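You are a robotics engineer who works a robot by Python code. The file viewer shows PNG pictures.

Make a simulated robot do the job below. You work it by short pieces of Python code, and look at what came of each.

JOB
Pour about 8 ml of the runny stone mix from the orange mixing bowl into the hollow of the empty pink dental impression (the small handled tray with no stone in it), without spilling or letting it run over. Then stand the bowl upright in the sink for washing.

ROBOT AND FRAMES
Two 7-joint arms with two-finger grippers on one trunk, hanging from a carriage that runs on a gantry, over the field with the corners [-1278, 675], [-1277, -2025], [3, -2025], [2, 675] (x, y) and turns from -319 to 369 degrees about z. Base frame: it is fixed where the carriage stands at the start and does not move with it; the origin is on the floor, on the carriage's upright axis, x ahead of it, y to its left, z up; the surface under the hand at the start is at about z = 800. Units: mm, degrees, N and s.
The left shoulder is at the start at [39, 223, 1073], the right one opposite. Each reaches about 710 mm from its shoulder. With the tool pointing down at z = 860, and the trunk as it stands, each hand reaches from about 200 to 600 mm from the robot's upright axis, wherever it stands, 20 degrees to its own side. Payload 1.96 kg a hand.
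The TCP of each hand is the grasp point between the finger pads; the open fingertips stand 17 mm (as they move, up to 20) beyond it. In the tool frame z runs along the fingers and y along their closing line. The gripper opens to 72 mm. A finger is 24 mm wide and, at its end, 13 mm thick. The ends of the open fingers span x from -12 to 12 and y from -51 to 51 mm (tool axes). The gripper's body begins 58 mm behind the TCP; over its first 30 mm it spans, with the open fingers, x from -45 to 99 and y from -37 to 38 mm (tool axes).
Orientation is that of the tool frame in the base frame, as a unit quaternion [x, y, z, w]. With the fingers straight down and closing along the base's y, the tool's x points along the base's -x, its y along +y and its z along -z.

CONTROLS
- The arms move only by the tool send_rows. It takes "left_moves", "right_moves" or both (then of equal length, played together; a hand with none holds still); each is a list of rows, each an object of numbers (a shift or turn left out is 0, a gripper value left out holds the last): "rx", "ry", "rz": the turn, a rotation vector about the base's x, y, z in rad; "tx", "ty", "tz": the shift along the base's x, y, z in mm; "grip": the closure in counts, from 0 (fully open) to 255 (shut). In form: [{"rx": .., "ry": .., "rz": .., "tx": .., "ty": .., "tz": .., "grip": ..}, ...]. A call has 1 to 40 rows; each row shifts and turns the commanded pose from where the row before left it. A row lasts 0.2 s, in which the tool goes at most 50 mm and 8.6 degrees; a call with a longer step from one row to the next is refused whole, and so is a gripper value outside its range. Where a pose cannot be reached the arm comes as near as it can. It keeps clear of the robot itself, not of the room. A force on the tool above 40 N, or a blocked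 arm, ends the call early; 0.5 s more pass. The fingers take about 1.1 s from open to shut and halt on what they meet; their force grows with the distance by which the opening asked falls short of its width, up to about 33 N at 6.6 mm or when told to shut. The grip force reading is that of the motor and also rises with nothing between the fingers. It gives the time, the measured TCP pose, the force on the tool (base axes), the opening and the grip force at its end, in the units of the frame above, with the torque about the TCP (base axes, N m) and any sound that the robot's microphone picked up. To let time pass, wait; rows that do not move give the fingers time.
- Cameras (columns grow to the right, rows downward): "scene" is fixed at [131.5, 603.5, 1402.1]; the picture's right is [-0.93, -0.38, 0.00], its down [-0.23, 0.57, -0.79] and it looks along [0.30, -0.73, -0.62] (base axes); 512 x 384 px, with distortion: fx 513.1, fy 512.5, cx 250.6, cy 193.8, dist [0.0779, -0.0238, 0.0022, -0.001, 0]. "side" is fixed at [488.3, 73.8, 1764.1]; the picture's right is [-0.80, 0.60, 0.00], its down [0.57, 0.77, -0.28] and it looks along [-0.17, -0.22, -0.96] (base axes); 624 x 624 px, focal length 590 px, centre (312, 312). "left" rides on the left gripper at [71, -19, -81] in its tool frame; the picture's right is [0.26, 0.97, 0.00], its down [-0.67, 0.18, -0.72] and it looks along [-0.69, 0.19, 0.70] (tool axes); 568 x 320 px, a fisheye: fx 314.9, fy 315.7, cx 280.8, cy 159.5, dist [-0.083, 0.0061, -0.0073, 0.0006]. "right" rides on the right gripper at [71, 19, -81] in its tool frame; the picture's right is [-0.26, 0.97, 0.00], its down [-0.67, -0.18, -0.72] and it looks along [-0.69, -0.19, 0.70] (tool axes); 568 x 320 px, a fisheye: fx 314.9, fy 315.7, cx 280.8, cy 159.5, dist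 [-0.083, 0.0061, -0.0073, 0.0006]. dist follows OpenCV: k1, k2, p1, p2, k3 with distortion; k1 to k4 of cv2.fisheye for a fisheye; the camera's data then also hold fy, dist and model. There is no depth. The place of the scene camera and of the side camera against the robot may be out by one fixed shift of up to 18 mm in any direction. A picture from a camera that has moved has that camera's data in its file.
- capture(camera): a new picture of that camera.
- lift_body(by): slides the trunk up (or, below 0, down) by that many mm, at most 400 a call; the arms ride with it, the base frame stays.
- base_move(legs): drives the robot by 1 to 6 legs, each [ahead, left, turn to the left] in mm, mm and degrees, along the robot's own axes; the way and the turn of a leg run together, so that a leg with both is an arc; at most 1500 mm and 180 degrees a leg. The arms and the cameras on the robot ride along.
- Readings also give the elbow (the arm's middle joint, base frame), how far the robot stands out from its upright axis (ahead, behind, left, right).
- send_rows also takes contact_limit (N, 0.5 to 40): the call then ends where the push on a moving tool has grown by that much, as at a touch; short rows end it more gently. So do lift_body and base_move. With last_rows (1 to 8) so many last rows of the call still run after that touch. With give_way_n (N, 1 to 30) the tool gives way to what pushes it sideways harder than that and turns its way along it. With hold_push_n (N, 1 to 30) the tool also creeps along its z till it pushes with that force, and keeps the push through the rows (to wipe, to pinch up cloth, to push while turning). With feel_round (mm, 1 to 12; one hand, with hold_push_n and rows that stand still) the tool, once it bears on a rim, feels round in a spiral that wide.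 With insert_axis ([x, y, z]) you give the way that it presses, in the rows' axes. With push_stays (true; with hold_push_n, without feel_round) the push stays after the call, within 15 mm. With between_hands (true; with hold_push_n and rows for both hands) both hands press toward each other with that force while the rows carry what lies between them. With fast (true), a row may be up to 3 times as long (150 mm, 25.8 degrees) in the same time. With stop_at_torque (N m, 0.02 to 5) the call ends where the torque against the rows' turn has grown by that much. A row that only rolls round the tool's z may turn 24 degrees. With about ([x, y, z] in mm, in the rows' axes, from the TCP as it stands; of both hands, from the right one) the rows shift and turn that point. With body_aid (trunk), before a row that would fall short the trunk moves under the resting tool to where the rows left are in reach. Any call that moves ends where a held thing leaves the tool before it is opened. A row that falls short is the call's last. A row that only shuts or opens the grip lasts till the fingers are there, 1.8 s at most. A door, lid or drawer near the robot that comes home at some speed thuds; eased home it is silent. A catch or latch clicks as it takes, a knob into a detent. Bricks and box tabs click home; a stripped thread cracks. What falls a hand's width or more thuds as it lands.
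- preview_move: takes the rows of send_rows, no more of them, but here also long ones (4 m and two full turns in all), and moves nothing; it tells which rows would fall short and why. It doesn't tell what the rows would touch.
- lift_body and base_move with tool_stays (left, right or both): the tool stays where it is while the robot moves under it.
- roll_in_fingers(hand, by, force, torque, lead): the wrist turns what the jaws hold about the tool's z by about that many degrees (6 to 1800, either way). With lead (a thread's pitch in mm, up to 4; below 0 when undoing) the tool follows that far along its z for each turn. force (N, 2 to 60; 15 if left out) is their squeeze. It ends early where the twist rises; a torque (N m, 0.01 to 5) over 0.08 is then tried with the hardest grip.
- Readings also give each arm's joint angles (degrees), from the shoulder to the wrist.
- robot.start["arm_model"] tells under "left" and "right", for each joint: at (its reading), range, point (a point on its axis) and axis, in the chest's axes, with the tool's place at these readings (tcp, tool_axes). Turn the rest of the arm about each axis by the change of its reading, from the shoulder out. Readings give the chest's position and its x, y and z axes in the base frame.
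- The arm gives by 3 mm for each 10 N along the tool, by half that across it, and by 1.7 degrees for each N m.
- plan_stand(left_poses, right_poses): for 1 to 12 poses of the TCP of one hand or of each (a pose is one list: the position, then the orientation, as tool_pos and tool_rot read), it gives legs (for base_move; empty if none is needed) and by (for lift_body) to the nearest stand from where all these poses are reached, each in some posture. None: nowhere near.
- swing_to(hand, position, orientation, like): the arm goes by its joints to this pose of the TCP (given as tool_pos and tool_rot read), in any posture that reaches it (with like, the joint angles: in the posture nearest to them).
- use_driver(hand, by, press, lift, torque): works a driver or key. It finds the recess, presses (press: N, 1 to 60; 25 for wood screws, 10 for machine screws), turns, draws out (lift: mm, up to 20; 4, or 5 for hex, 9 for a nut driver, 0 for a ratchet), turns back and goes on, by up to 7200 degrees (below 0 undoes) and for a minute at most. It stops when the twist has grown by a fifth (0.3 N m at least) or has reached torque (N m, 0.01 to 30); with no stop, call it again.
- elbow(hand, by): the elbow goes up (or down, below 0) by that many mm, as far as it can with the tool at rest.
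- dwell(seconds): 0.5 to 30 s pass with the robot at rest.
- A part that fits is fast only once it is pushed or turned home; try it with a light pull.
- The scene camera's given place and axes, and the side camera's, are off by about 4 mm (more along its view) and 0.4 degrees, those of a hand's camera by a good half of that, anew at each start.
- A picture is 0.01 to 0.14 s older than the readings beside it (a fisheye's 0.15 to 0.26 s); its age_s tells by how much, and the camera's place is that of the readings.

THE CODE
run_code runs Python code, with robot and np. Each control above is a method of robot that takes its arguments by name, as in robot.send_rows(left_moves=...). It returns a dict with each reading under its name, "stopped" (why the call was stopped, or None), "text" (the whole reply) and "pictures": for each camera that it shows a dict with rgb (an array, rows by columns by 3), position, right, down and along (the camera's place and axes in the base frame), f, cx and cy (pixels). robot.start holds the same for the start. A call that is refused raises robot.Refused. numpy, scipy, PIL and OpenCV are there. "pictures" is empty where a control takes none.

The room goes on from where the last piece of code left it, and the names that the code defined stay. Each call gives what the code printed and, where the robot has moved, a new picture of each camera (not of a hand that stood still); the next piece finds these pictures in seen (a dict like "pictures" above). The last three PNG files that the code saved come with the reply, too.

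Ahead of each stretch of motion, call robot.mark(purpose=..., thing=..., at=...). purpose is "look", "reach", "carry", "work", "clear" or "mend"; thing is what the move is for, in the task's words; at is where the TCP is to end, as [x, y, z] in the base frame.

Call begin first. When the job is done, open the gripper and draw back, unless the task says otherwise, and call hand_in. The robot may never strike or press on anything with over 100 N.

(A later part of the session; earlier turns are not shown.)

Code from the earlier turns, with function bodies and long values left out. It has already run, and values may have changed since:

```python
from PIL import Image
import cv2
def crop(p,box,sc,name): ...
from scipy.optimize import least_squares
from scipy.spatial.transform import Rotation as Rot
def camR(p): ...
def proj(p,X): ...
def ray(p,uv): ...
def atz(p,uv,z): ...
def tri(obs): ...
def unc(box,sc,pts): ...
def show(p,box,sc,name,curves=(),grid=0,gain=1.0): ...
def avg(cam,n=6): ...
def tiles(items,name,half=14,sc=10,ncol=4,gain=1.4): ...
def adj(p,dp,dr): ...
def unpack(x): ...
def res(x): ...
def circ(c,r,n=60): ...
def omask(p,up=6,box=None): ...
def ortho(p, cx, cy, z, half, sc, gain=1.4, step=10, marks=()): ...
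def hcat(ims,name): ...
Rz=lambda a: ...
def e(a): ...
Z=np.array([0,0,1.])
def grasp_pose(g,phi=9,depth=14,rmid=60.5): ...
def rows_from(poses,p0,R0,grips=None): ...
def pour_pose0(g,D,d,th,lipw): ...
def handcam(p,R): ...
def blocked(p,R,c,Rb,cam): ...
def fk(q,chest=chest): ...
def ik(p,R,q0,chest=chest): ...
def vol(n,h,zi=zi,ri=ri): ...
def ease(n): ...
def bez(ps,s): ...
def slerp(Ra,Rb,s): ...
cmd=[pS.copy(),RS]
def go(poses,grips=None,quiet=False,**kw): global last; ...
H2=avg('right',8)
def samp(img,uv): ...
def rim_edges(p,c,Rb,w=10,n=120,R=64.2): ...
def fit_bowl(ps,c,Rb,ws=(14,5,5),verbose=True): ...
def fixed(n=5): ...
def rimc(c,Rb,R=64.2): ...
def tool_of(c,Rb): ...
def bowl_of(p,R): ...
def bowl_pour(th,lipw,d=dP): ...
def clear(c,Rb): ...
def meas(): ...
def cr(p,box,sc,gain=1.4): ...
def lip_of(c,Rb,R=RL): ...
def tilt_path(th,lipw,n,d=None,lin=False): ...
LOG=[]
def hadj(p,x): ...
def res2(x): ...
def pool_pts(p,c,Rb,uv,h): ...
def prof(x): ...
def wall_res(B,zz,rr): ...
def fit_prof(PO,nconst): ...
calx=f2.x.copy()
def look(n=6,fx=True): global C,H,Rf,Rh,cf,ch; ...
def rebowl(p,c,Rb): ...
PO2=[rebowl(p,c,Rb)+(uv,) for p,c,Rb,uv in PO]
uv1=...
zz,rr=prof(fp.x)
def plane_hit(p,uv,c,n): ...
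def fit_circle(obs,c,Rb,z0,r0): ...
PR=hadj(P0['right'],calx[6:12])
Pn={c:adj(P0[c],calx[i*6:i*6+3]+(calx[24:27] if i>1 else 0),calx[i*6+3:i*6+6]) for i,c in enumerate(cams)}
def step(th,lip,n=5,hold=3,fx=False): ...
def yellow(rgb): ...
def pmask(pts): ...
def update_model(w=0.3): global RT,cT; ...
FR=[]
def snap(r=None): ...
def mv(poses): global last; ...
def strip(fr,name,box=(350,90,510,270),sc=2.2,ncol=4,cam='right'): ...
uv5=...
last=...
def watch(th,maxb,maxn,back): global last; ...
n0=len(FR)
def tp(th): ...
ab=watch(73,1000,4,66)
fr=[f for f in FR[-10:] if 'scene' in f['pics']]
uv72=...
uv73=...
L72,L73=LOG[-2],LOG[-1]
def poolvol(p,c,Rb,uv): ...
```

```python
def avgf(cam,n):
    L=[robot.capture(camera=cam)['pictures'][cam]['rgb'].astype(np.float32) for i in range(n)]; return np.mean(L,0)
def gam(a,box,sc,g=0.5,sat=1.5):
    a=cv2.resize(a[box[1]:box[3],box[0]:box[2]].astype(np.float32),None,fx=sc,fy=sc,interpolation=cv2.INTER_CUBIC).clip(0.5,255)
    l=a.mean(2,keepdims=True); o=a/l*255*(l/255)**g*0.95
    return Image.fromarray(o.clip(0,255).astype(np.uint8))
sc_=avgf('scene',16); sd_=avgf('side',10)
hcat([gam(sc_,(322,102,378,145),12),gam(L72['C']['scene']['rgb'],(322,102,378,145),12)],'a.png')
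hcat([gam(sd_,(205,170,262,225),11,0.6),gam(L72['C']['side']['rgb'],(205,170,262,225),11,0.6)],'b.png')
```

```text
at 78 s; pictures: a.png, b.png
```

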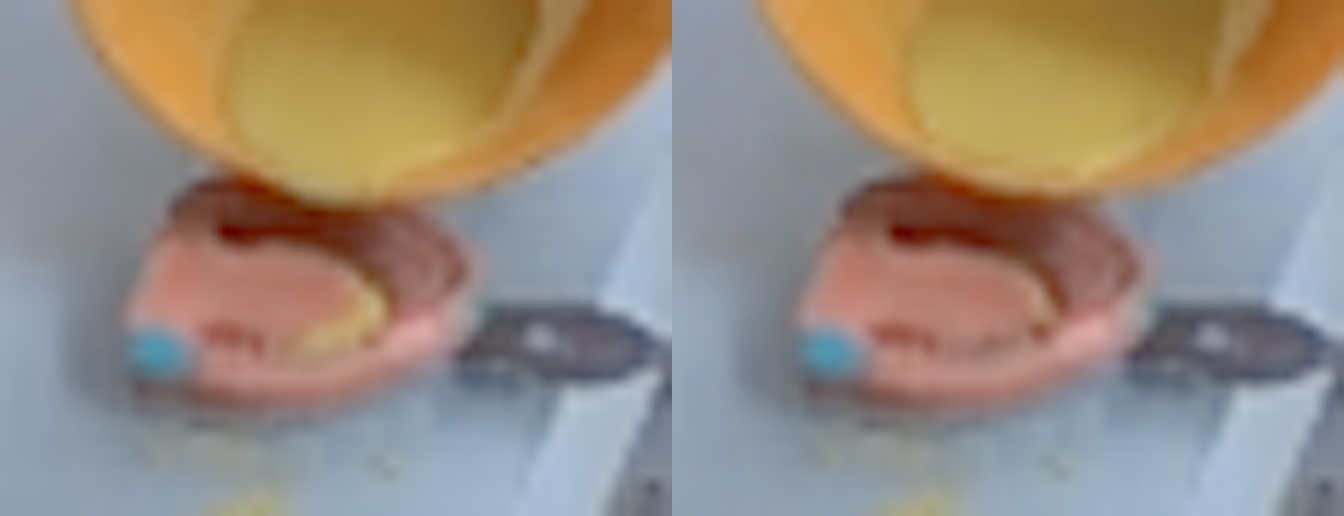

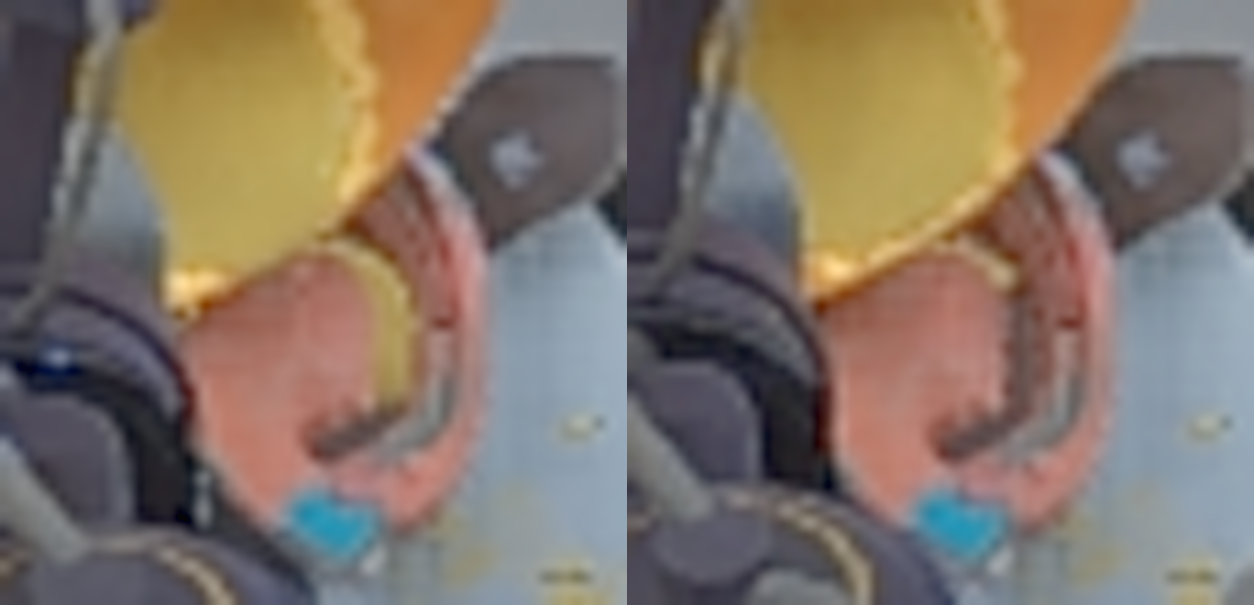

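```python
update_model(0.15); n0=len(FR)
def tp(th):
    z=float(np.interp(th,[35,53,62,66,70,73,80],[885,853,841,838,835,833,830]))
    return tool_of(*bowl_pour(th,[311,-392.5,z],90))
def watch2(n):
    global last
    for j in range(n):
        last=robot.dwell(seconds=0.5); pics={}
        for c in('right','scene'): pics.update(robot.capture(camera=c)['pictures'])
        snap({'pictures':pics})
robot.mark(purpose='work',thing='pour stone mix from the orange mixing bowl into the pink dental impression',at=[float(v) for v in tp(74.3)[0]])
snap(mv([tp(t) for t in [73.6,74.0,74.3]]))
watch2(4)
look(n=3,fx=False); strip(FR[n0+1:],'c.png',box=(325,100,380,142),sc=6.5,cam='scene')
```

```text
t 79.3 tilt 74.36 in 879 out 761
t 80.0 tilt 74.36 in 879 out 926
t 80.9 tilt 74.36 in 879 out 996
t 81.4 tilt 74.36 in 879 out 1100
t 82.2 tilt 74.36 in 879 out 1130
n [58] rms 0.16 c [ 312.57 -407.7   892.45] axis [0.0076, 0.9618, 0.2737]
n [38, 68] rms 0.27 c [ 311.76 -409.35  891.63] axis [0.0013, 0.9556, 0.2947]
model [ 311.57 -393.22  833.19] [74.36 89.72 16.77] (np.float64(827.2), np.float64(827.2))
hand [ 312.71 -390.74  832.82] [74.12 89.55 16.73] (np.float64(826.6), np.float64(826.6))
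fixed [ 311.78 -391.08  832.38] [72.86 89.92 16.83] (np.float64(825.1), np.float64(825.4))
at 84 s; pictures: scene, side, a.png, b.png, c.png
```

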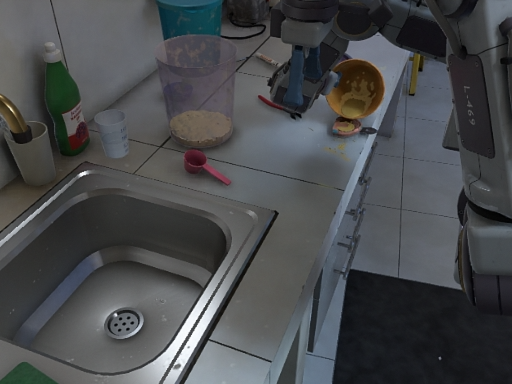

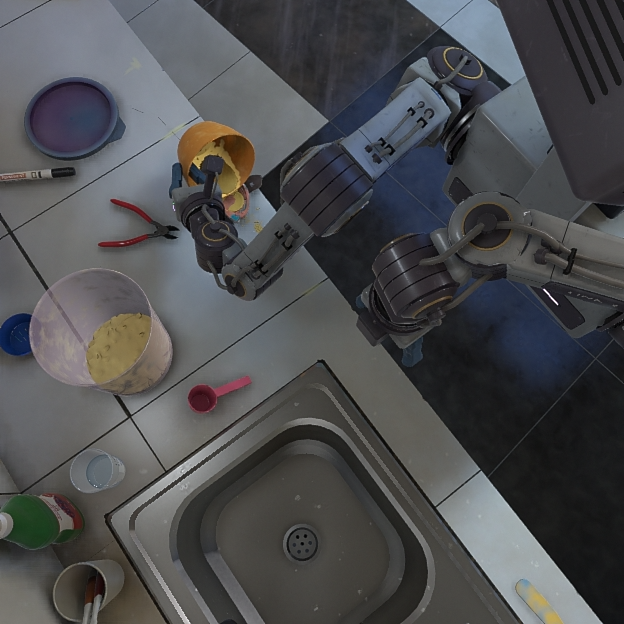

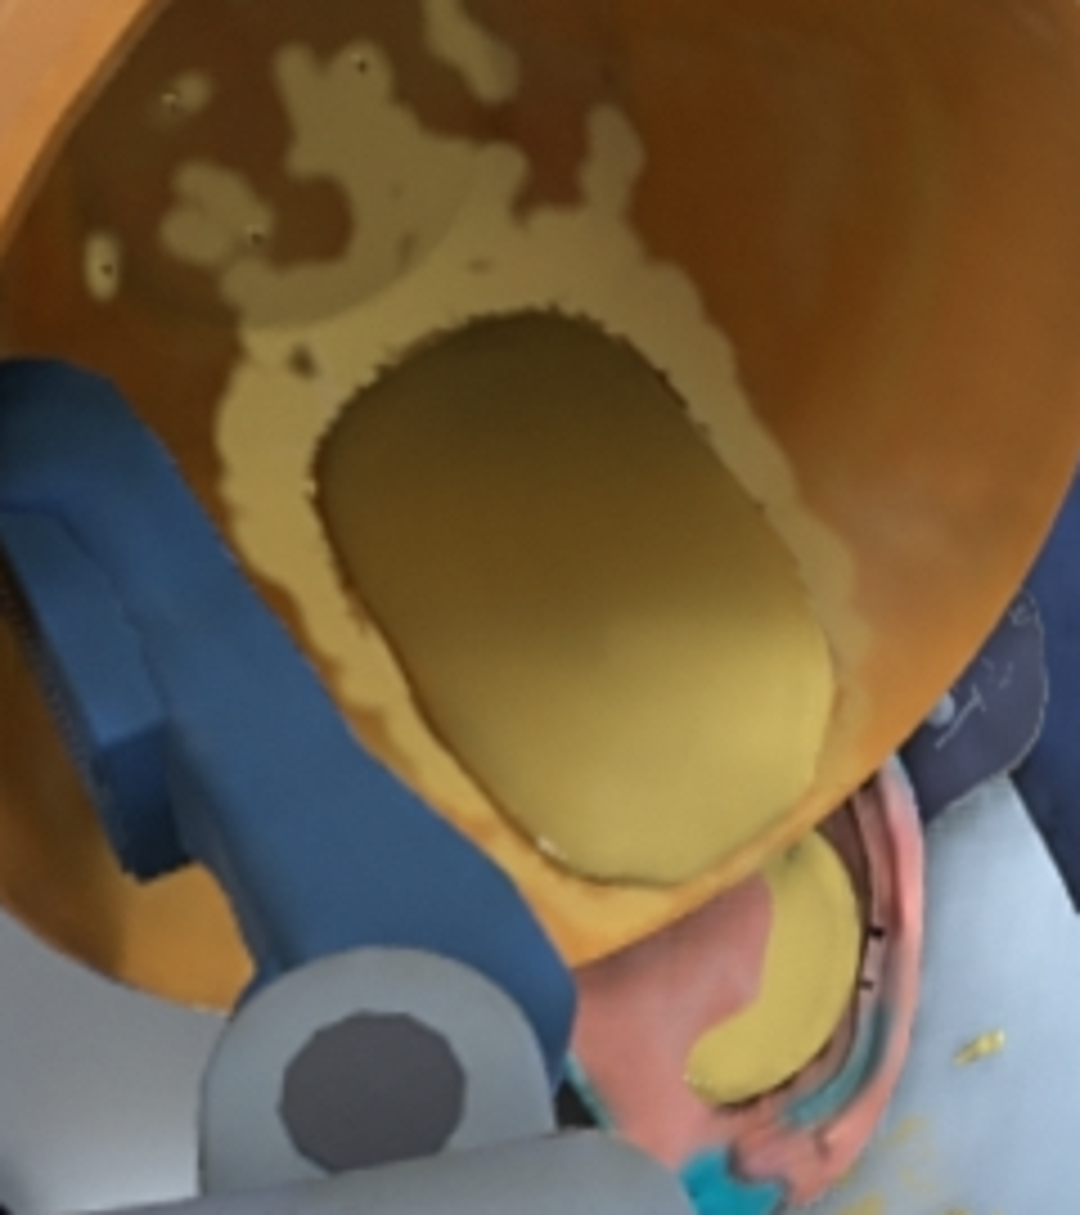

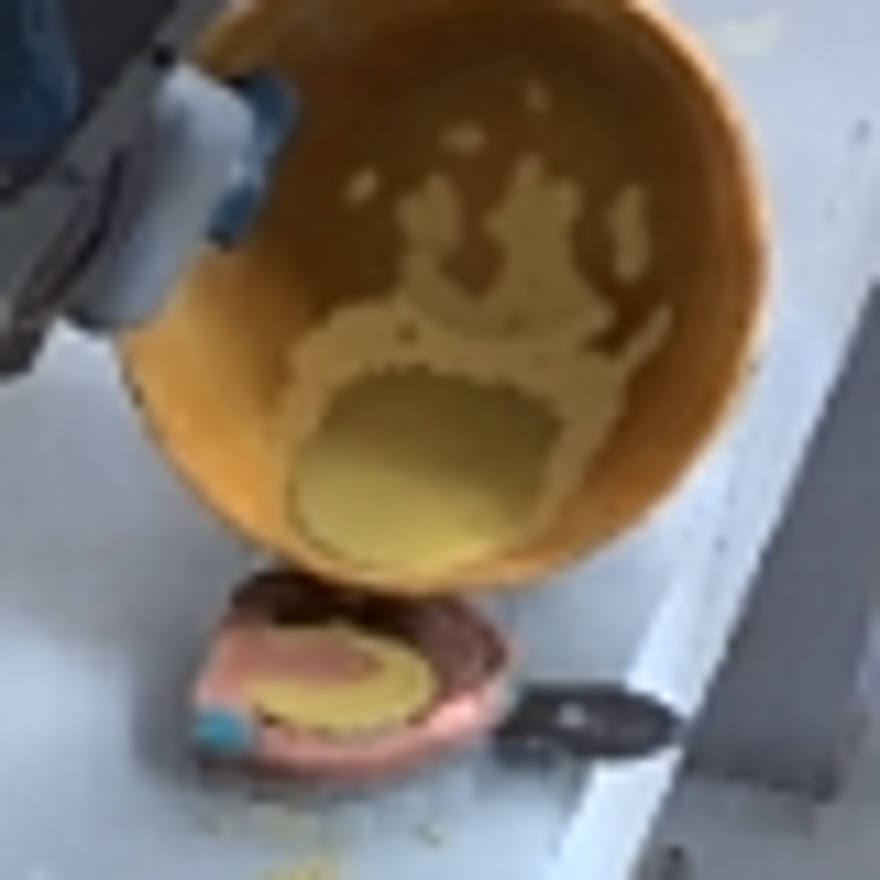

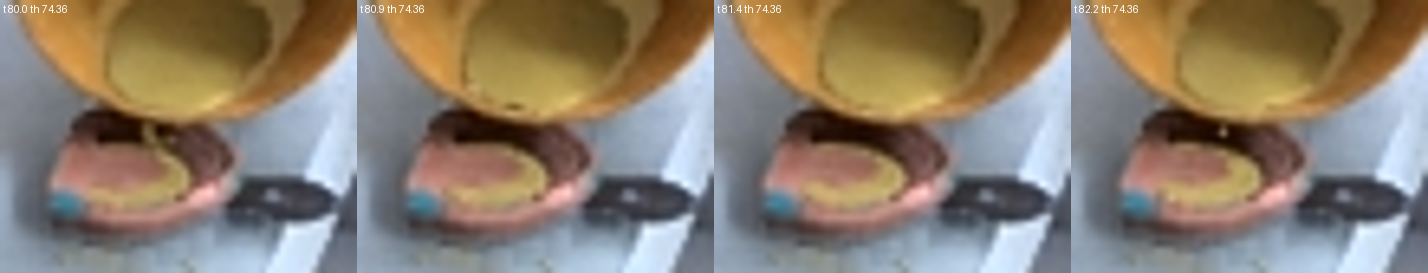

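```python
L74=LOG[-1]
uv74=unc((290,10),4.5,[(355,392),(395,355),(445,328),(500,314),(560,311),(615,335),(670,385),(720,455),(770,525),(810,600),(832,680),(820,760),(795,805),(745,845),(680,883),(620,884),(565,869),(510,825),(460,770),(418,705),(380,630),(340,565),(315,490),(325,435)])
for L,uv in((LOG[1],uv1),(LOG[5],uv5),(L72,uv72),(L73,uv73),(L74,uv74)):
    d=poolvol(L['H'],L['ch'],L['Rh'],uv); print(d,round(d['V']+2.76e-3*d['A'],1),round(d['Vfree']+2.76e-3*d['A'],1))
hcat([ortho(H,312,-388,812,45,5.5,gain=1.6),ortho(C['scene'],312,-388,812,45,5.5,gain=1.6),ortho(C['side'],312,-388,812,45,5.5,gain=1.6)],'c.png')
```

```text
{'V': 21.3, 'Vfree': 21.3, 'tilt': 61.9, 'tiltfree': 61.4, 'A': 3713.9, 'front': -17.2, 'back': -82.1, 'width': 62.5, 'head': -4.5} 31.6 31.6
{'V': 18.9, 'Vfree': 18.8, 'tilt': 68.6, 'tiltfree': 67.9, 'A': 4018.2, 'front': -4.9, 'back': -82.1, 'width': 60.1, 'head': 0.9} 30.0 29.9
{'V': 18.6, 'Vfree': 18.5, 'tilt': 72.0, 'tiltfree': 71.7, 'A': 4078.6, 'front': -0.6, 'back': -82.0, 'width': 57.3, 'head': 3.5} 29.9 29.8
{'V': 16.1, 'Vfree': 15.4, 'tilt': 73.3, 'tiltfree': 72.3, 'A': 3815.0, 'front': 1.7, 'back': -78.8, 'width': 54.2, 'head': 3.8} 26.6 25.9
{'V': 13.7, 'Vfree': 12.9, 'tilt': 74.1, 'tiltfree': 72.7, 'A': 3482.3, 'front': -2.0, 'back': -77.3, 'width': 51.0, 'head': 3.8} 23.3 22.5
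at 84 s; pictures: c.png
```

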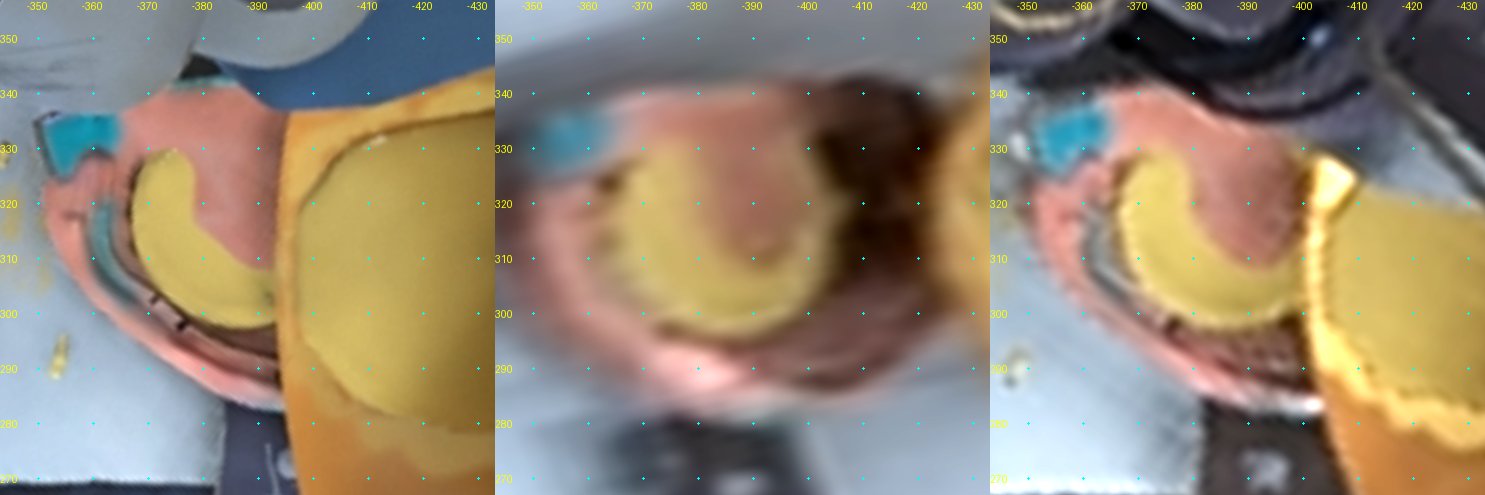

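```python
def yfrac(rgb):
    im=rgb.astype(np.float32)+1; return (im[...,1]-im[...,2])/im[...,0]
def level_fit(Hh,Sc,ymin=-392):
    xs,ys=np.meshgrid(np.arange(292,336,.5),np.arange(-400,-356,.5),indexing='ij'); out=[]
    fh=np.clip((yfrac(Hh['rgb'])-0.12)/0.25,0,1); fs=yfrac(Sc['rgb'])
    for z in np.arange(805,818,.25):
        Q=np.c_[xs.ravel(),ys.ravel(),np.full(xs.size,z)]
        a=samp(fh,proj(Hh,Q)).reshape(xs.shape); a[ys<ymin]=0; w=(ys>=ymin).astype(np.float32)
        a=cv2.GaussianBlur(a,(0,0),sigmaX=8,sigmaY=4.5)/np.maximum(cv2.GaussianBlur(w,(0,0),sigmaX=8,sigmaY=4.5),1e-3)
        m=(ys>ymin+3)&(ys<-360)
        best=max((np.corrcoef(a[m],samp(fs,proj(Sc,Q+[dx,0,0])).reshape(xs.shape)[m])[0,1],dx) for dx in(-1,0,1))
        out.append((round(float(best[0]),3),float(z),best[1]))
    return max(out)
Sc=dict(L74['C']['scene'],rgb=avgf('scene',12))
print('73',level_fit(L73['H'],dict(L73['C']['scene'],rgb=sc_),-394),'74',level_fit(L74['H'],Sc))
pts=unc((290,10),4.5,[(818,833),(840,865),(858,910),(858,960),(846,1005),(820,1050),(790,1080),(755,1098),(722,1103),(695,1092)])
Q=atz(L74['H'],pts,812); print(least_squares(lambda x:np.hypot(Q[:,0]-x[0],Q[:,1]-x[1])-x[2],[317,-386,20]).x)
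Hn=hadj(avg('right',6),calx[6:12])
hcat([cr(Hn,(400,170,510,285),6,1.5),gam(Sc['rgb'],(322,102,378,145),12)],'a.png')
```

```text
73 (0.742, 810.5, -1) 74 (0.879, 812.75, -1)
[ 317.12 -386.42   19.48]
at 84 s; pictures: a.png
```

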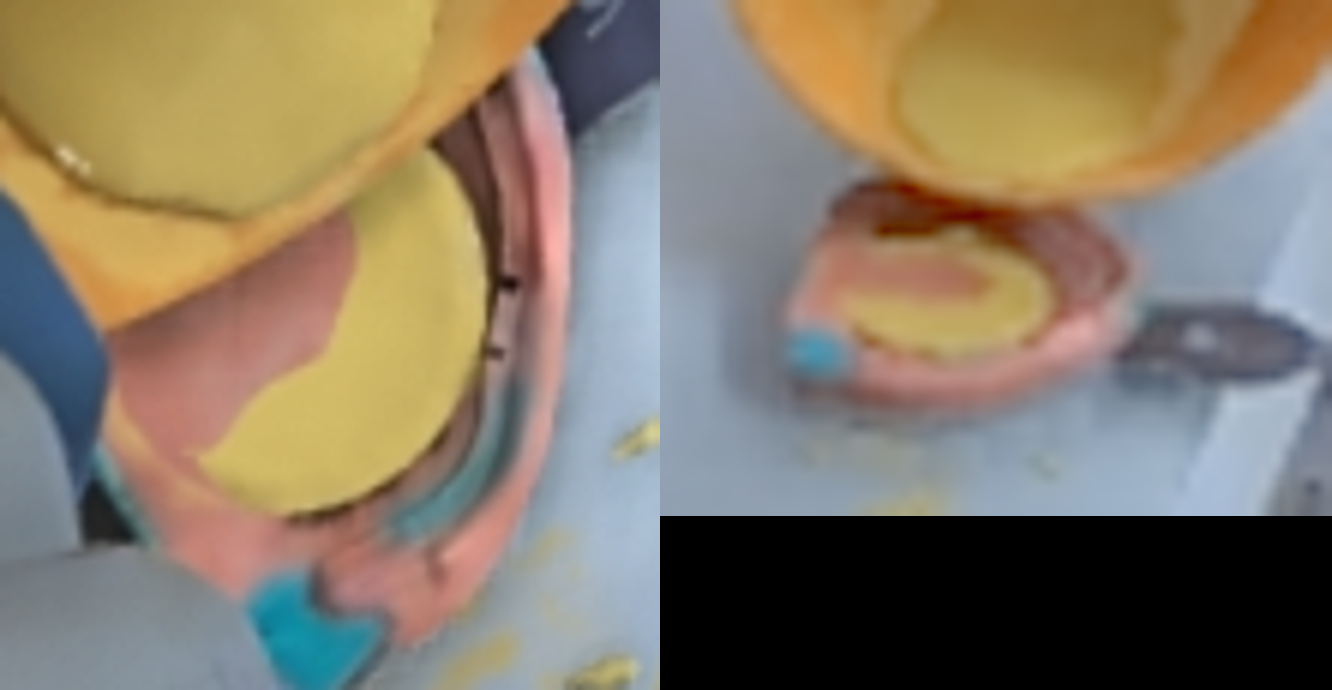

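```python
update_model(0.15)
poses=[]
for s in ease(10):
    th=74.1+(53-74.1)*s; z=float(np.interp(th,[35,53,62,66,70,73,80],[885,856,843,839,835.5,833.3,830]))
    poses.append(tool_of(*bowl_pour(th,[312+2*s,-390.5+2*s,z],90)))
poses+=[poses[-1]]*5
print([clear(*bowl_of(*p))[1] for p in poses[:10]])
robot.mark(purpose='work',thing='tilt the orange mixing bowl back to end the pour',at=[float(v) for v in poses[-1][0]])
go(poses); look(fx=False)
hcat([cr(LOG[0]['H'],(300,10,480,190),4,1.5),cr(H,(300,10,480,190),4,1.5)],'c.png')
```

```text
[np.float64(826.4), np.float64(826.1), np.float64(825.9), np.float64(826.0), np.float64(826.5), np.float64(827.9), np.float64(829.8), np.float64(831.4), np.float64(832.5), np.float64(832.9)]
clock: 87.1
left_tool_pos: [312.0, -6.6, 1095.1]
left_tool_rot: [0.001, 1.0, -0.001, 0.0]
left_wrist_force: [-0.1, -1.4, -0.5]
left_mean force: [-0.05, -0.26, 0.0]
left_wrist_torque: [0.0, 0.01, -0.01]
left_gripper_width: 71.8
left_gripper_force: 0.1
left_joint angles: [161.3, -4.3, 56.8, 89.7, 45.1, -71.0, 12.4]
left_elbow: [135.7, 178.2, 1312.8]
right_tool_pos: [369.8, -449.9, 912.6]
right_tool_rot: [-0.499, 0.751, -0.285, -0.326]
right_wrist_force: [-0.4, 0.6, -1.2]
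right_mean force: [0.1, -0.1, -1.44]
right_wrist_torque: [-0.03, -0.05, -0.02]
right_gripper_width: 2.7
right_gripper_force: 29.9
right_joint angles: [127.8, 0.2, -8.7, 97.1, 52.1, -28.6, -100.5]
right_elbow: [263.1, -227.8, 1211.4]
right joints allow a turn about the tool's z of: [280.0, -90.0]
trunk travel left (down, up): [-396.0, 444.0]
robot x, y, heading: [1.2, -0.4, -0.1]
stands out: [458.0, 94.0, 282.0, 475.0]
chest position: [-1.4, 0.6, 1071.8]
chest axes: [[1.0, 0.0, 0.0], [0.0, 1.0, 0.0001], [0.0, -0.0001, 1.0]]
stopped None err [ 1.79 -0.08  0.15] [ 0.1  -0.03 -0.15]
n [54] rms 0.18 c [ 316.12 -426.17  906.37] axis [-0.0024, 0.7999, 0.6002]
n [19, 72] rms 0.53 c [ 314.23 -429.63  905.45] axis [-0.004, 0.8297, 0.5582]
model [ 315.94 -388.34  856.23] [52.9  89.87 17.03] (np.float64(827.4), np.float64(833.0))
hand [ 316.   -388.96  856.78] [53.12 90.17 17.22] (np.float64(828.2), np.float64(833.8))
fixed [ 314.07 -395.02  854.01] [56.07 90.27 17.27] (np.float64(828.9), np.float64(833.2))
at 88 s; pictures: scene, right, side, a.png, b.png, c.png
```

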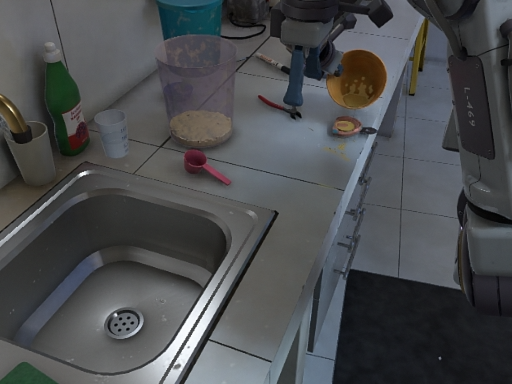

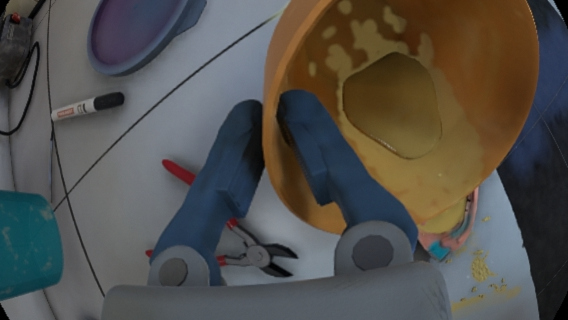

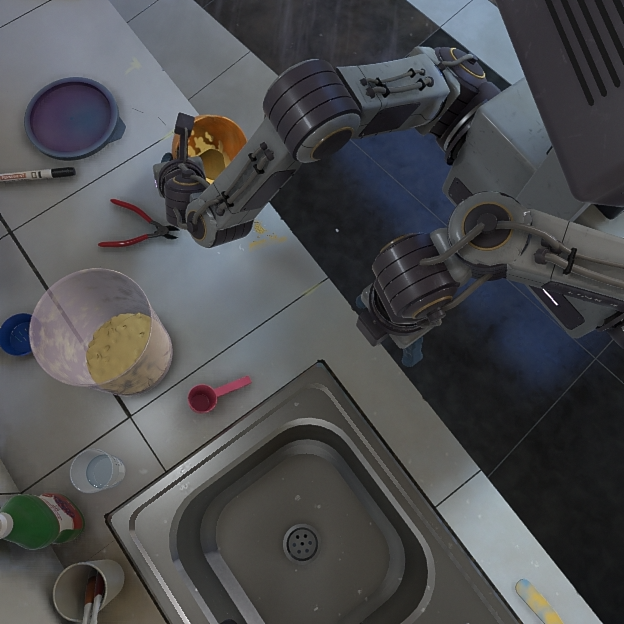

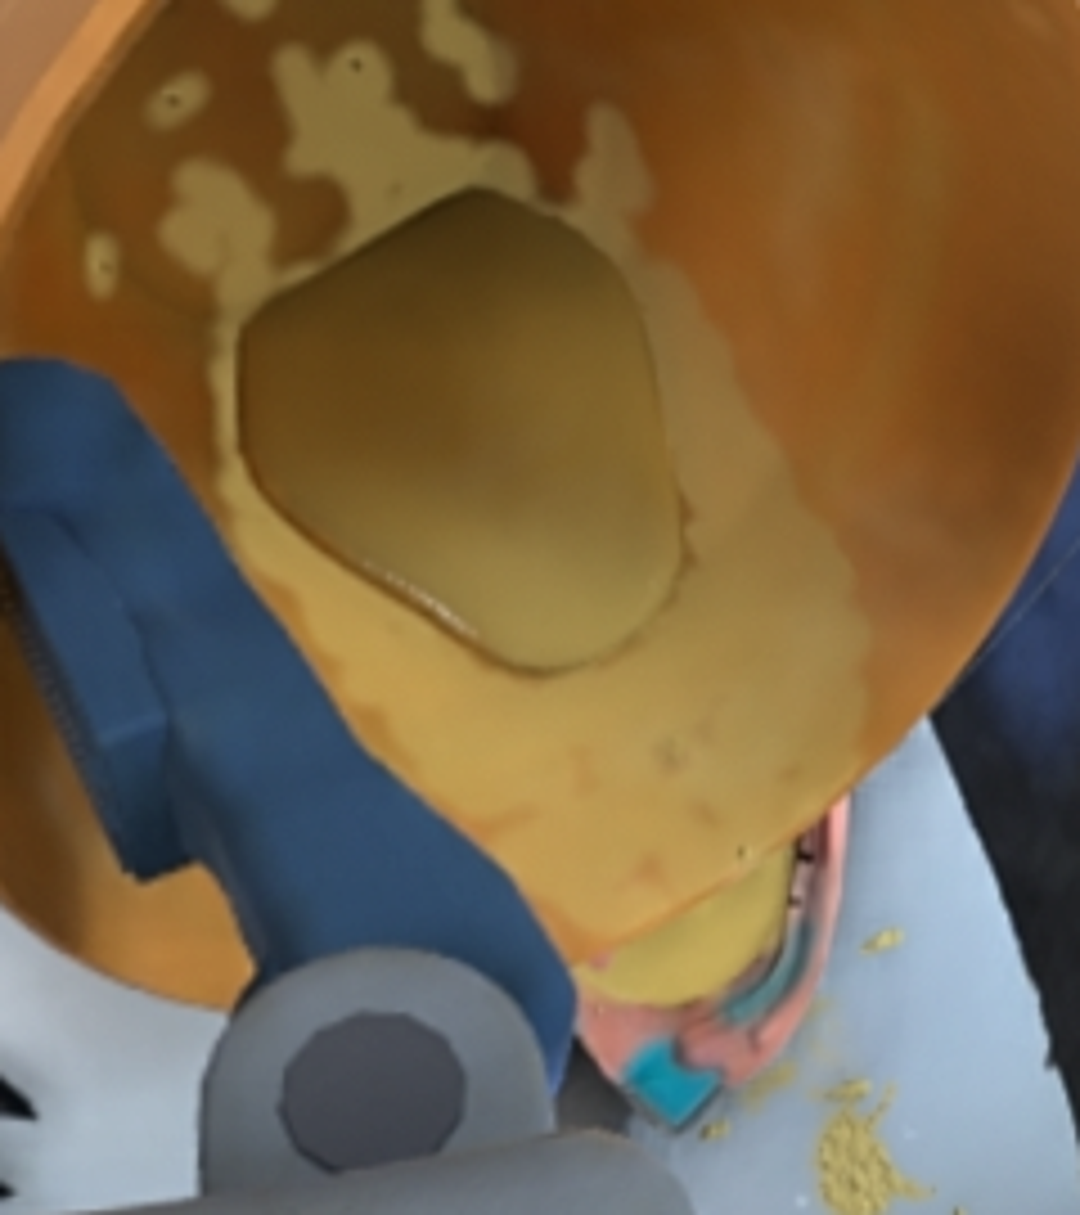

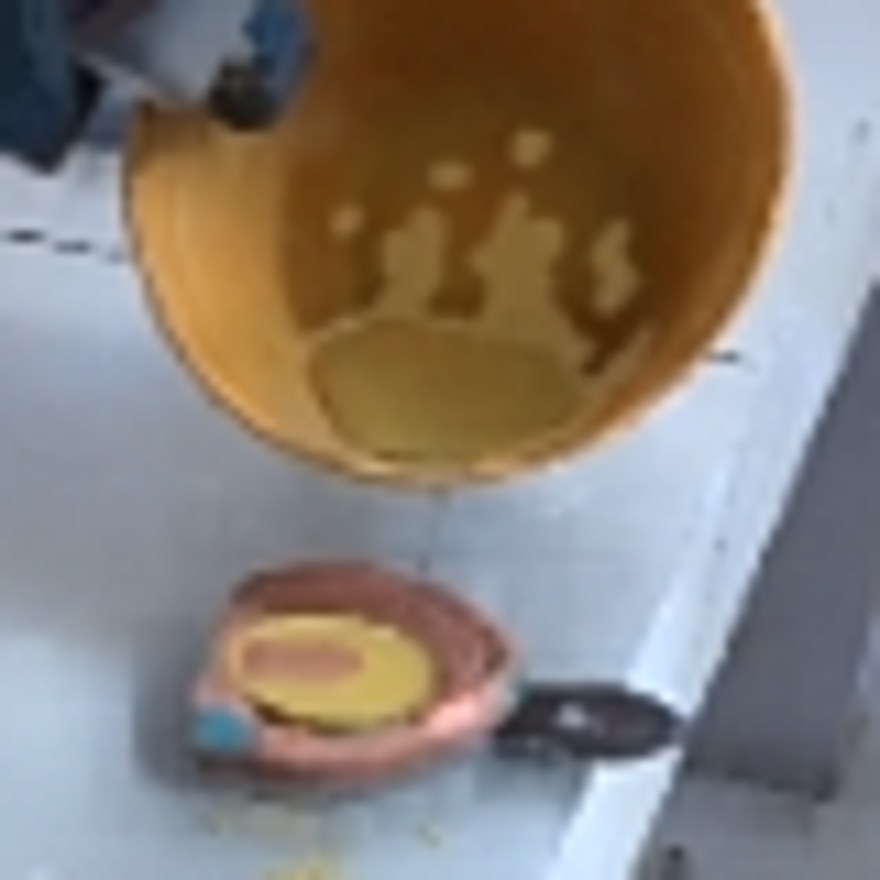

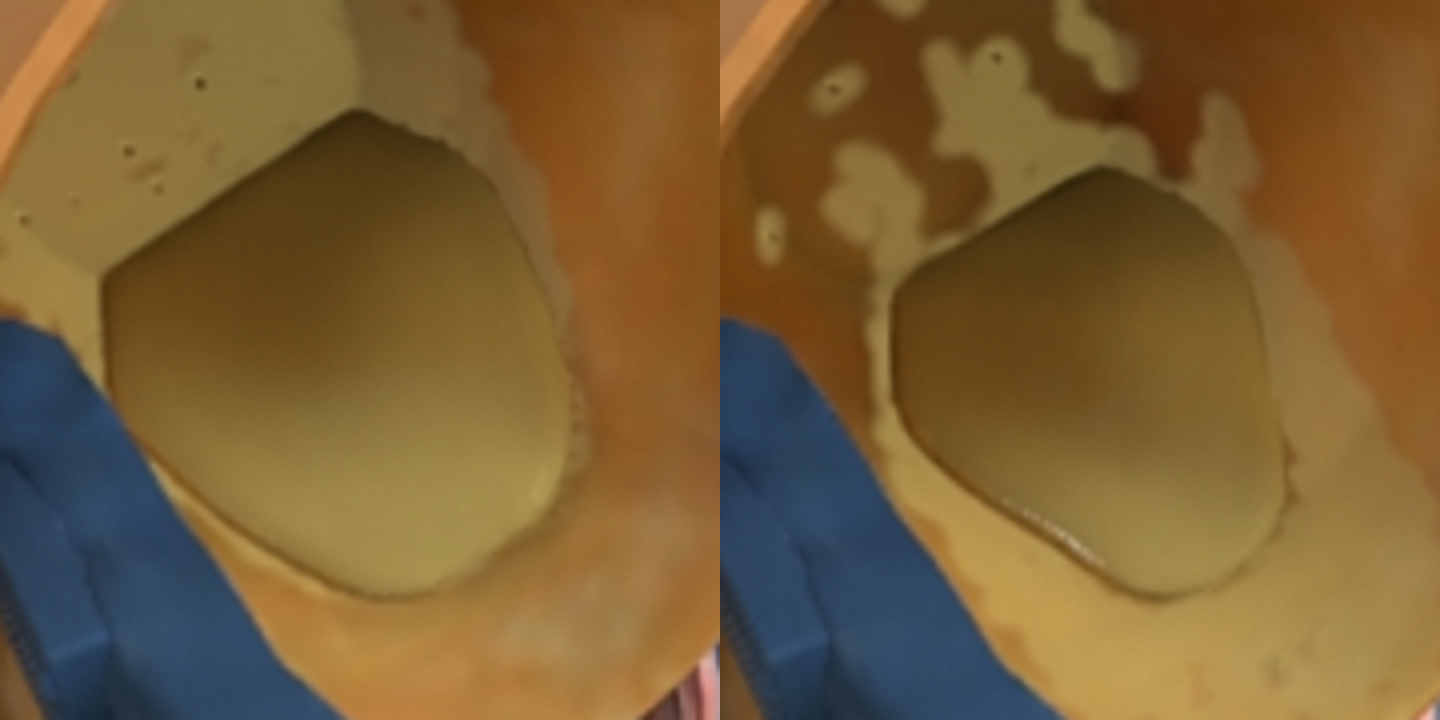

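```python
uv53=unc((290,10),4.5,[(243,325),(280,292),(350,254),(420,208),(475,186),(530,207),(580,230),(625,280),(650,350),(665,440),(680,520),(675,580),(640,630),(595,663),(540,672),(490,652),(420,610),(340,560),(275,505),(243,440),(238,380)])
for a in (PO2[2],(H,ch,Rh,uv53)):
    d=poolvol(*a); print(d,round(d['V']+2.76e-3*d['A'],1))
hcat([ortho(Pn['side'],570,150,648,260,1.3,step=50),ortho(Pn['left'],570,150,648,260,1.3,step=50)],'a.png')
hcat([ortho(Pn['side'],570,100,800,330,1.05,step=50),ortho(Pn['left'],570,100,800,330,1.05,step=50)],'b.png')
hcat([ortho(Pn['scene'],570,150,648,260,1.3,step=50),ortho(PR,570,150,648,260,1.3,step=50)],'c.png')
```

```text
{'V': 23.8, 'Vfree': 23.6, 'tilt': 52.8, 'tiltfree': 53.8, 'A': 3564.3, 'front': -30.0, 'back': -82.1, 'width': 66.4, 'head': -13.5} 33.6
{'V': 13.4, 'Vfree': 13.1, 'tilt': 53.1, 'tiltfree': 55.7, 'A': 2682.7, 'front': -31.5, 'back': -82.1, 'width': 57.2, 'head': -16.4} 20.8
at 88 s; pictures: a.png, b.png, c.png
```

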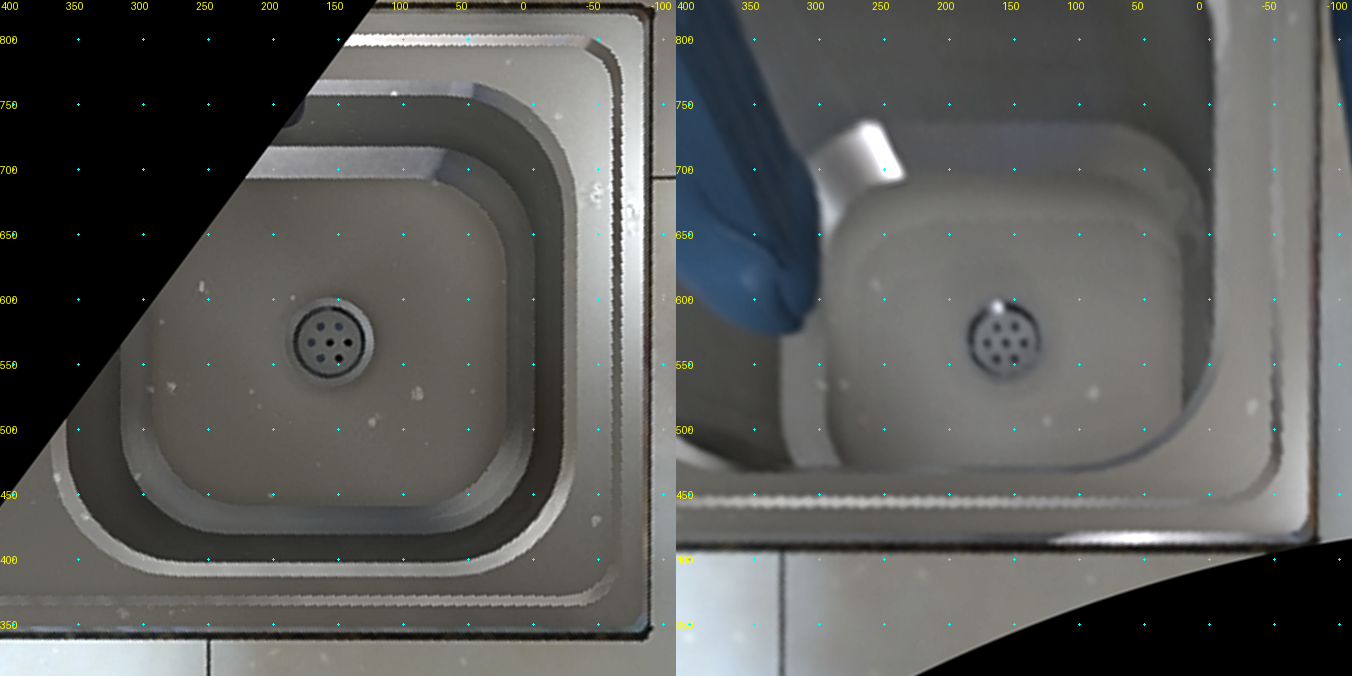

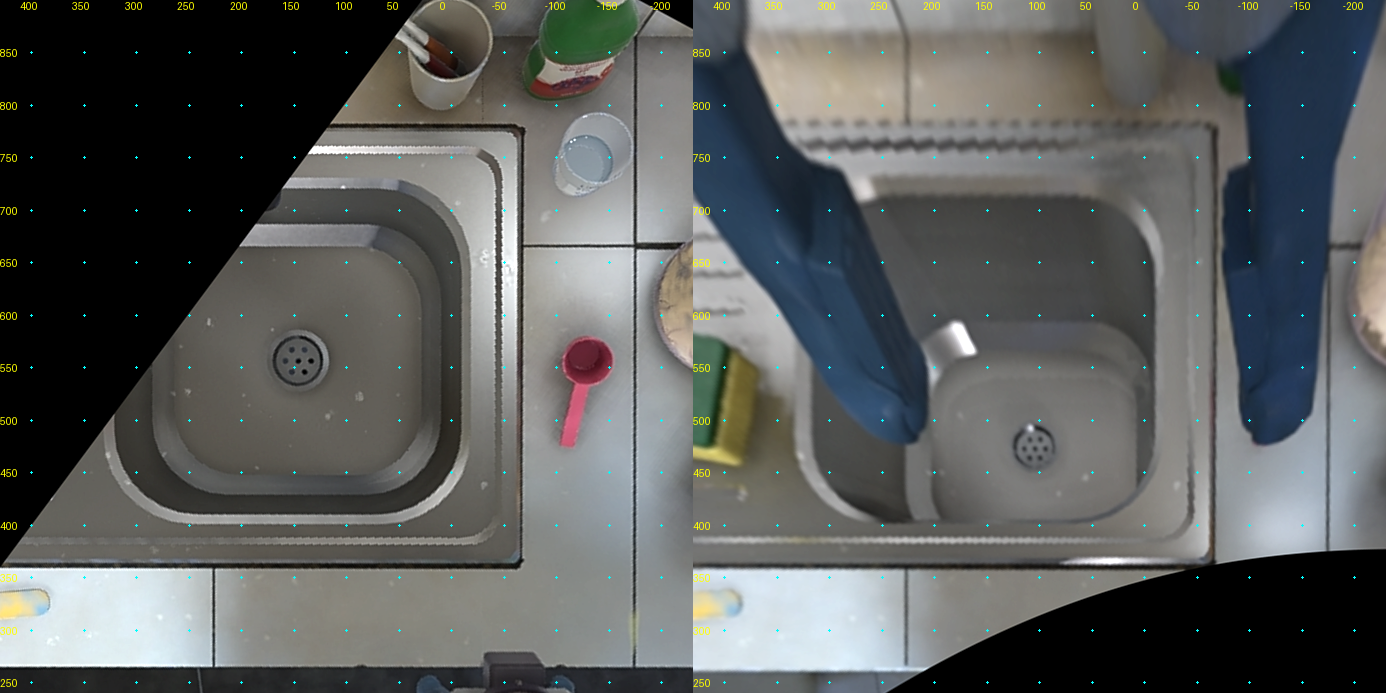

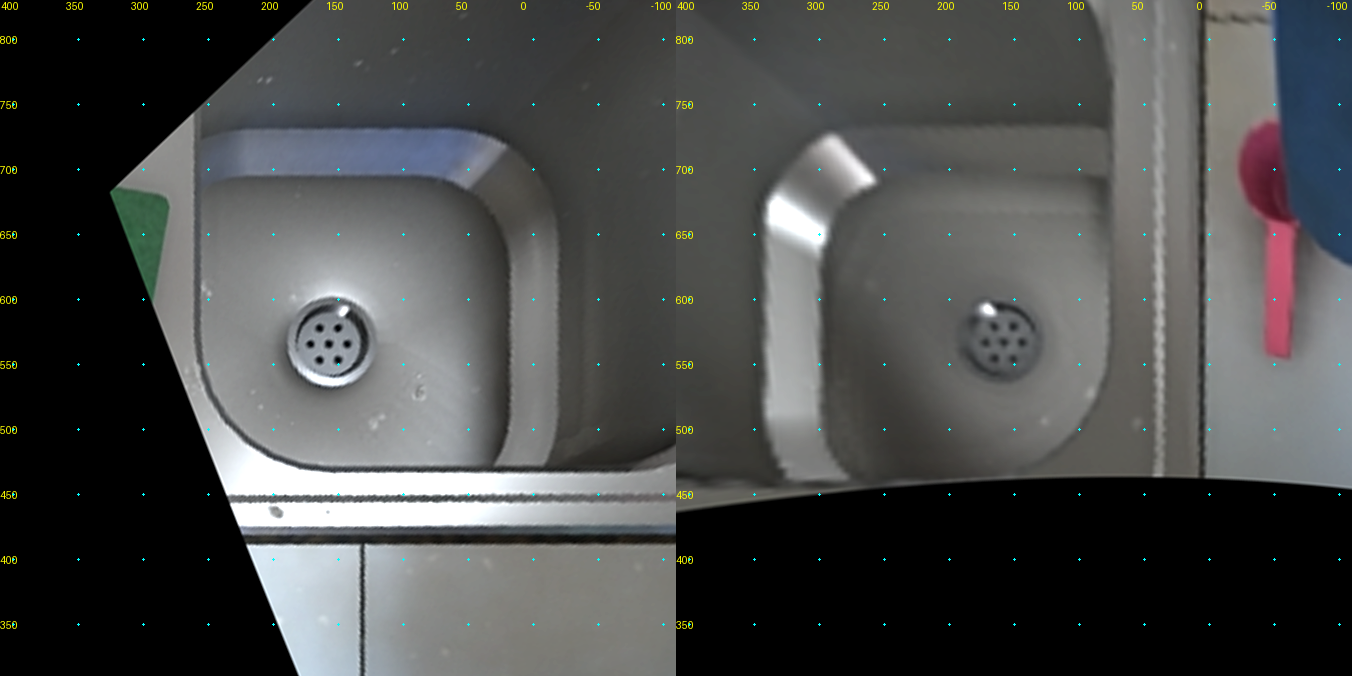

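```python
update_model(0.0)
ca,Ra=bowl_of(*cmd); cb=np.array([340,-255,948.]); _,th0,d0,la0=lip_of(ca,Ra)
R00=Rot.from_rotvec(np.cross(Z,e(d0))*np.radians(-th0))*Ra; yaw0=np.degrees(R00.as_rotvec()[2]); yaw1=-5
poses=[]
for s in ease(20):
    c=bez([ca,ca+[0,0,45],cb+[-10,-80,0],cb],s); st=1-(1-min(s/0.6,1))**2; dy=(yaw1-yaw0)*s
    Rb=Rot.from_rotvec(np.cross(Z,e(d0+dy))*np.radians(th0*(1-st)))*Rz(yaw0+dy)
    poses.append(tool_of(c,Rb))
print([clear(*bowl_of(*p))[0] for p in poses]); rws=rows_from(poses,*cmd); print([round(np.degrees(np.linalg.norm([r['rx'],r['ry'],r['rz']])),1) for r in rws])
print(robot.preview_move(right_moves=rws)['text'])
print('spout ray',[ (Pn['scene']['position']+ray(Pn['scene'],(22,137))[0]*t).round() for t in(700,750,800,850)])
```

```text
[np.float64(828.4), np.float64(829.0), np.float64(829.8), np.float64(831.1), np.float64(833.8), np.float64(837.8), np.float64(842.8), np.float64(848.2), np.float64(853.2), np.float64(857.2), np.float64(859.7), np.float64(860.9), np.float64(861.6), np.float64(861.9), np.float64(862.0), np.float64(862.0), np.float64(862.0), np.float64(862.0), np.float64(862.0), np.float64(862.0)]
[np.float64(1.4), np.float64(3.9), np.float64(6.0), np.float64(7.4), np.float64(8.3), np.float64(8.7), np.float64(8.5), np.float64(8.0), np.float64(7.3), np.float64(6.6), np.float64(6.0), np.float64(5.7), np.float64(5.5), np.float64(5.1), np.float64(4.7), np.float64(4.1), np.float64(3.4), np.float64(2.6), np.float64(1.6), np.float64(0.6)]
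every row is in reach
spout ray [array([ 600.,  212., 1061.]), array([ 634.,  184., 1037.]), array([ 667.,  156., 1013.]), array([700., 127., 989.])]
at 88 s; pictures: scene, side
```

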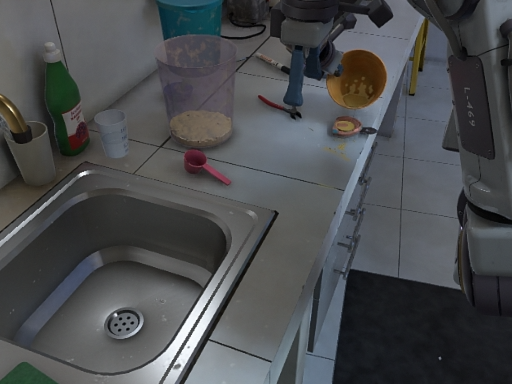

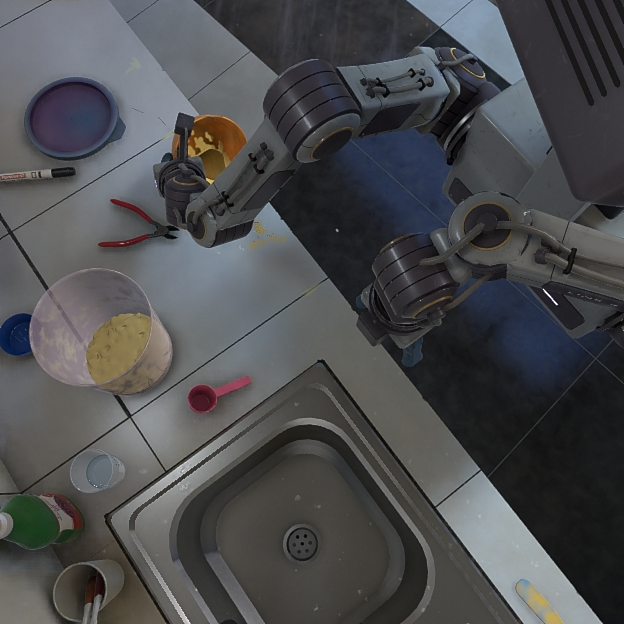

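```python
poses=[]
for s in ease(23):
    c=bez([ca,ca+[0,0,45],cb+[-10,-80,0],cb],s); st=1-(1-min(s/0.7,1))**2; dy=(yaw1-yaw0)*s
    Rb=Rot.from_rotvec(np.cross(Z,e(d0+dy))*np.radians(th0*(1-st)))*Rz(yaw0+dy)
    poses.append(tool_of(c,Rb))
robot.mark(purpose='carry',thing='orange mixing bowl to the sink',at=[529.,150.,726.])
go(poses)
HU=hadj(avg('right',8),calx[6:12]); C=fixed(6); c,Rb=bowl_of(*meas())
ch,Rh,_=fit_bowl([HU],c,Rb); cf,Rf,_=fit_bowl([C['side'],C['scene']],c,Rb,(5,5))
hcat([cr(H2,(270,0,450,130),4,1.4),cr(HU,(270,0,450,130),4,1.4)],'a.png')
hcat([cr(C['scene'],(315,95,385,150),9,1.4),cr(C['side'],(195,155,275,235),8,1.4)],'b.png')
```

```text
clock: 92.8
left_tool_pos: [311.9, -6.6, 1095.1]
left_tool_rot: [0.001, 1.0, -0.001, 0.0]
left_wrist_force: [0.8, 0.7, 0.6]
left_wrist_torque: [0.0, -0.02, 0.01]
left_gripper_width: 71.8
left_gripper_force: 0.0
left_joint angles: [161.2, -4.2, 56.8, 89.8, 45.1, -70.9, 12.4]
left_elbow: [135.6, 179.3, 1312.0]
right_tool_pos: [333.5, -312.0, 933.5]
right_tool_rot: [0.041, 0.993, 0.107, -0.005]
right_wrist_force: [0.0, 0.3, -1.3]
right_wrist_torque: [-0.04, 0.0, -0.06]
right_gripper_width: 2.7
right_gripper_force: 30.1
right_joint angles: [160.4, 49.7, 14.9, 115.8, 52.3, -37.4, -33.9]
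right_elbow: [122.9, -415.3, 1230.9]
right joints allow a turn about the tool's z of: [210.0, -150.0]
trunk travel left (down, up): [-396.0, 444.0]
robot x, y, heading: [1.2, -0.4, -0.1]
stands out: [382.0, 94.0, 282.0, 491.0]
chest position: [-1.5, 0.5, 1072.3]
chest axes: [[1.0, 0.0, -0.0001], [0.0, 1.0, 0.0], [0.0001, 0.0, 1.0]]
stopped None err [ 1.04 -0.51  0.87] [0.01 0.25 0.12]
n [63] rms 0.36 c [ 341.01 -254.13  944.79] axis [0.0101, 0.0488, 0.9988]
n [67, 40] rms 0.44 c [ 340.19 -252.66  943.98] axis [0.0166, 0.069, 0.9975]
at 93 s; pictures: scene, right, side, a.png, b.png
```

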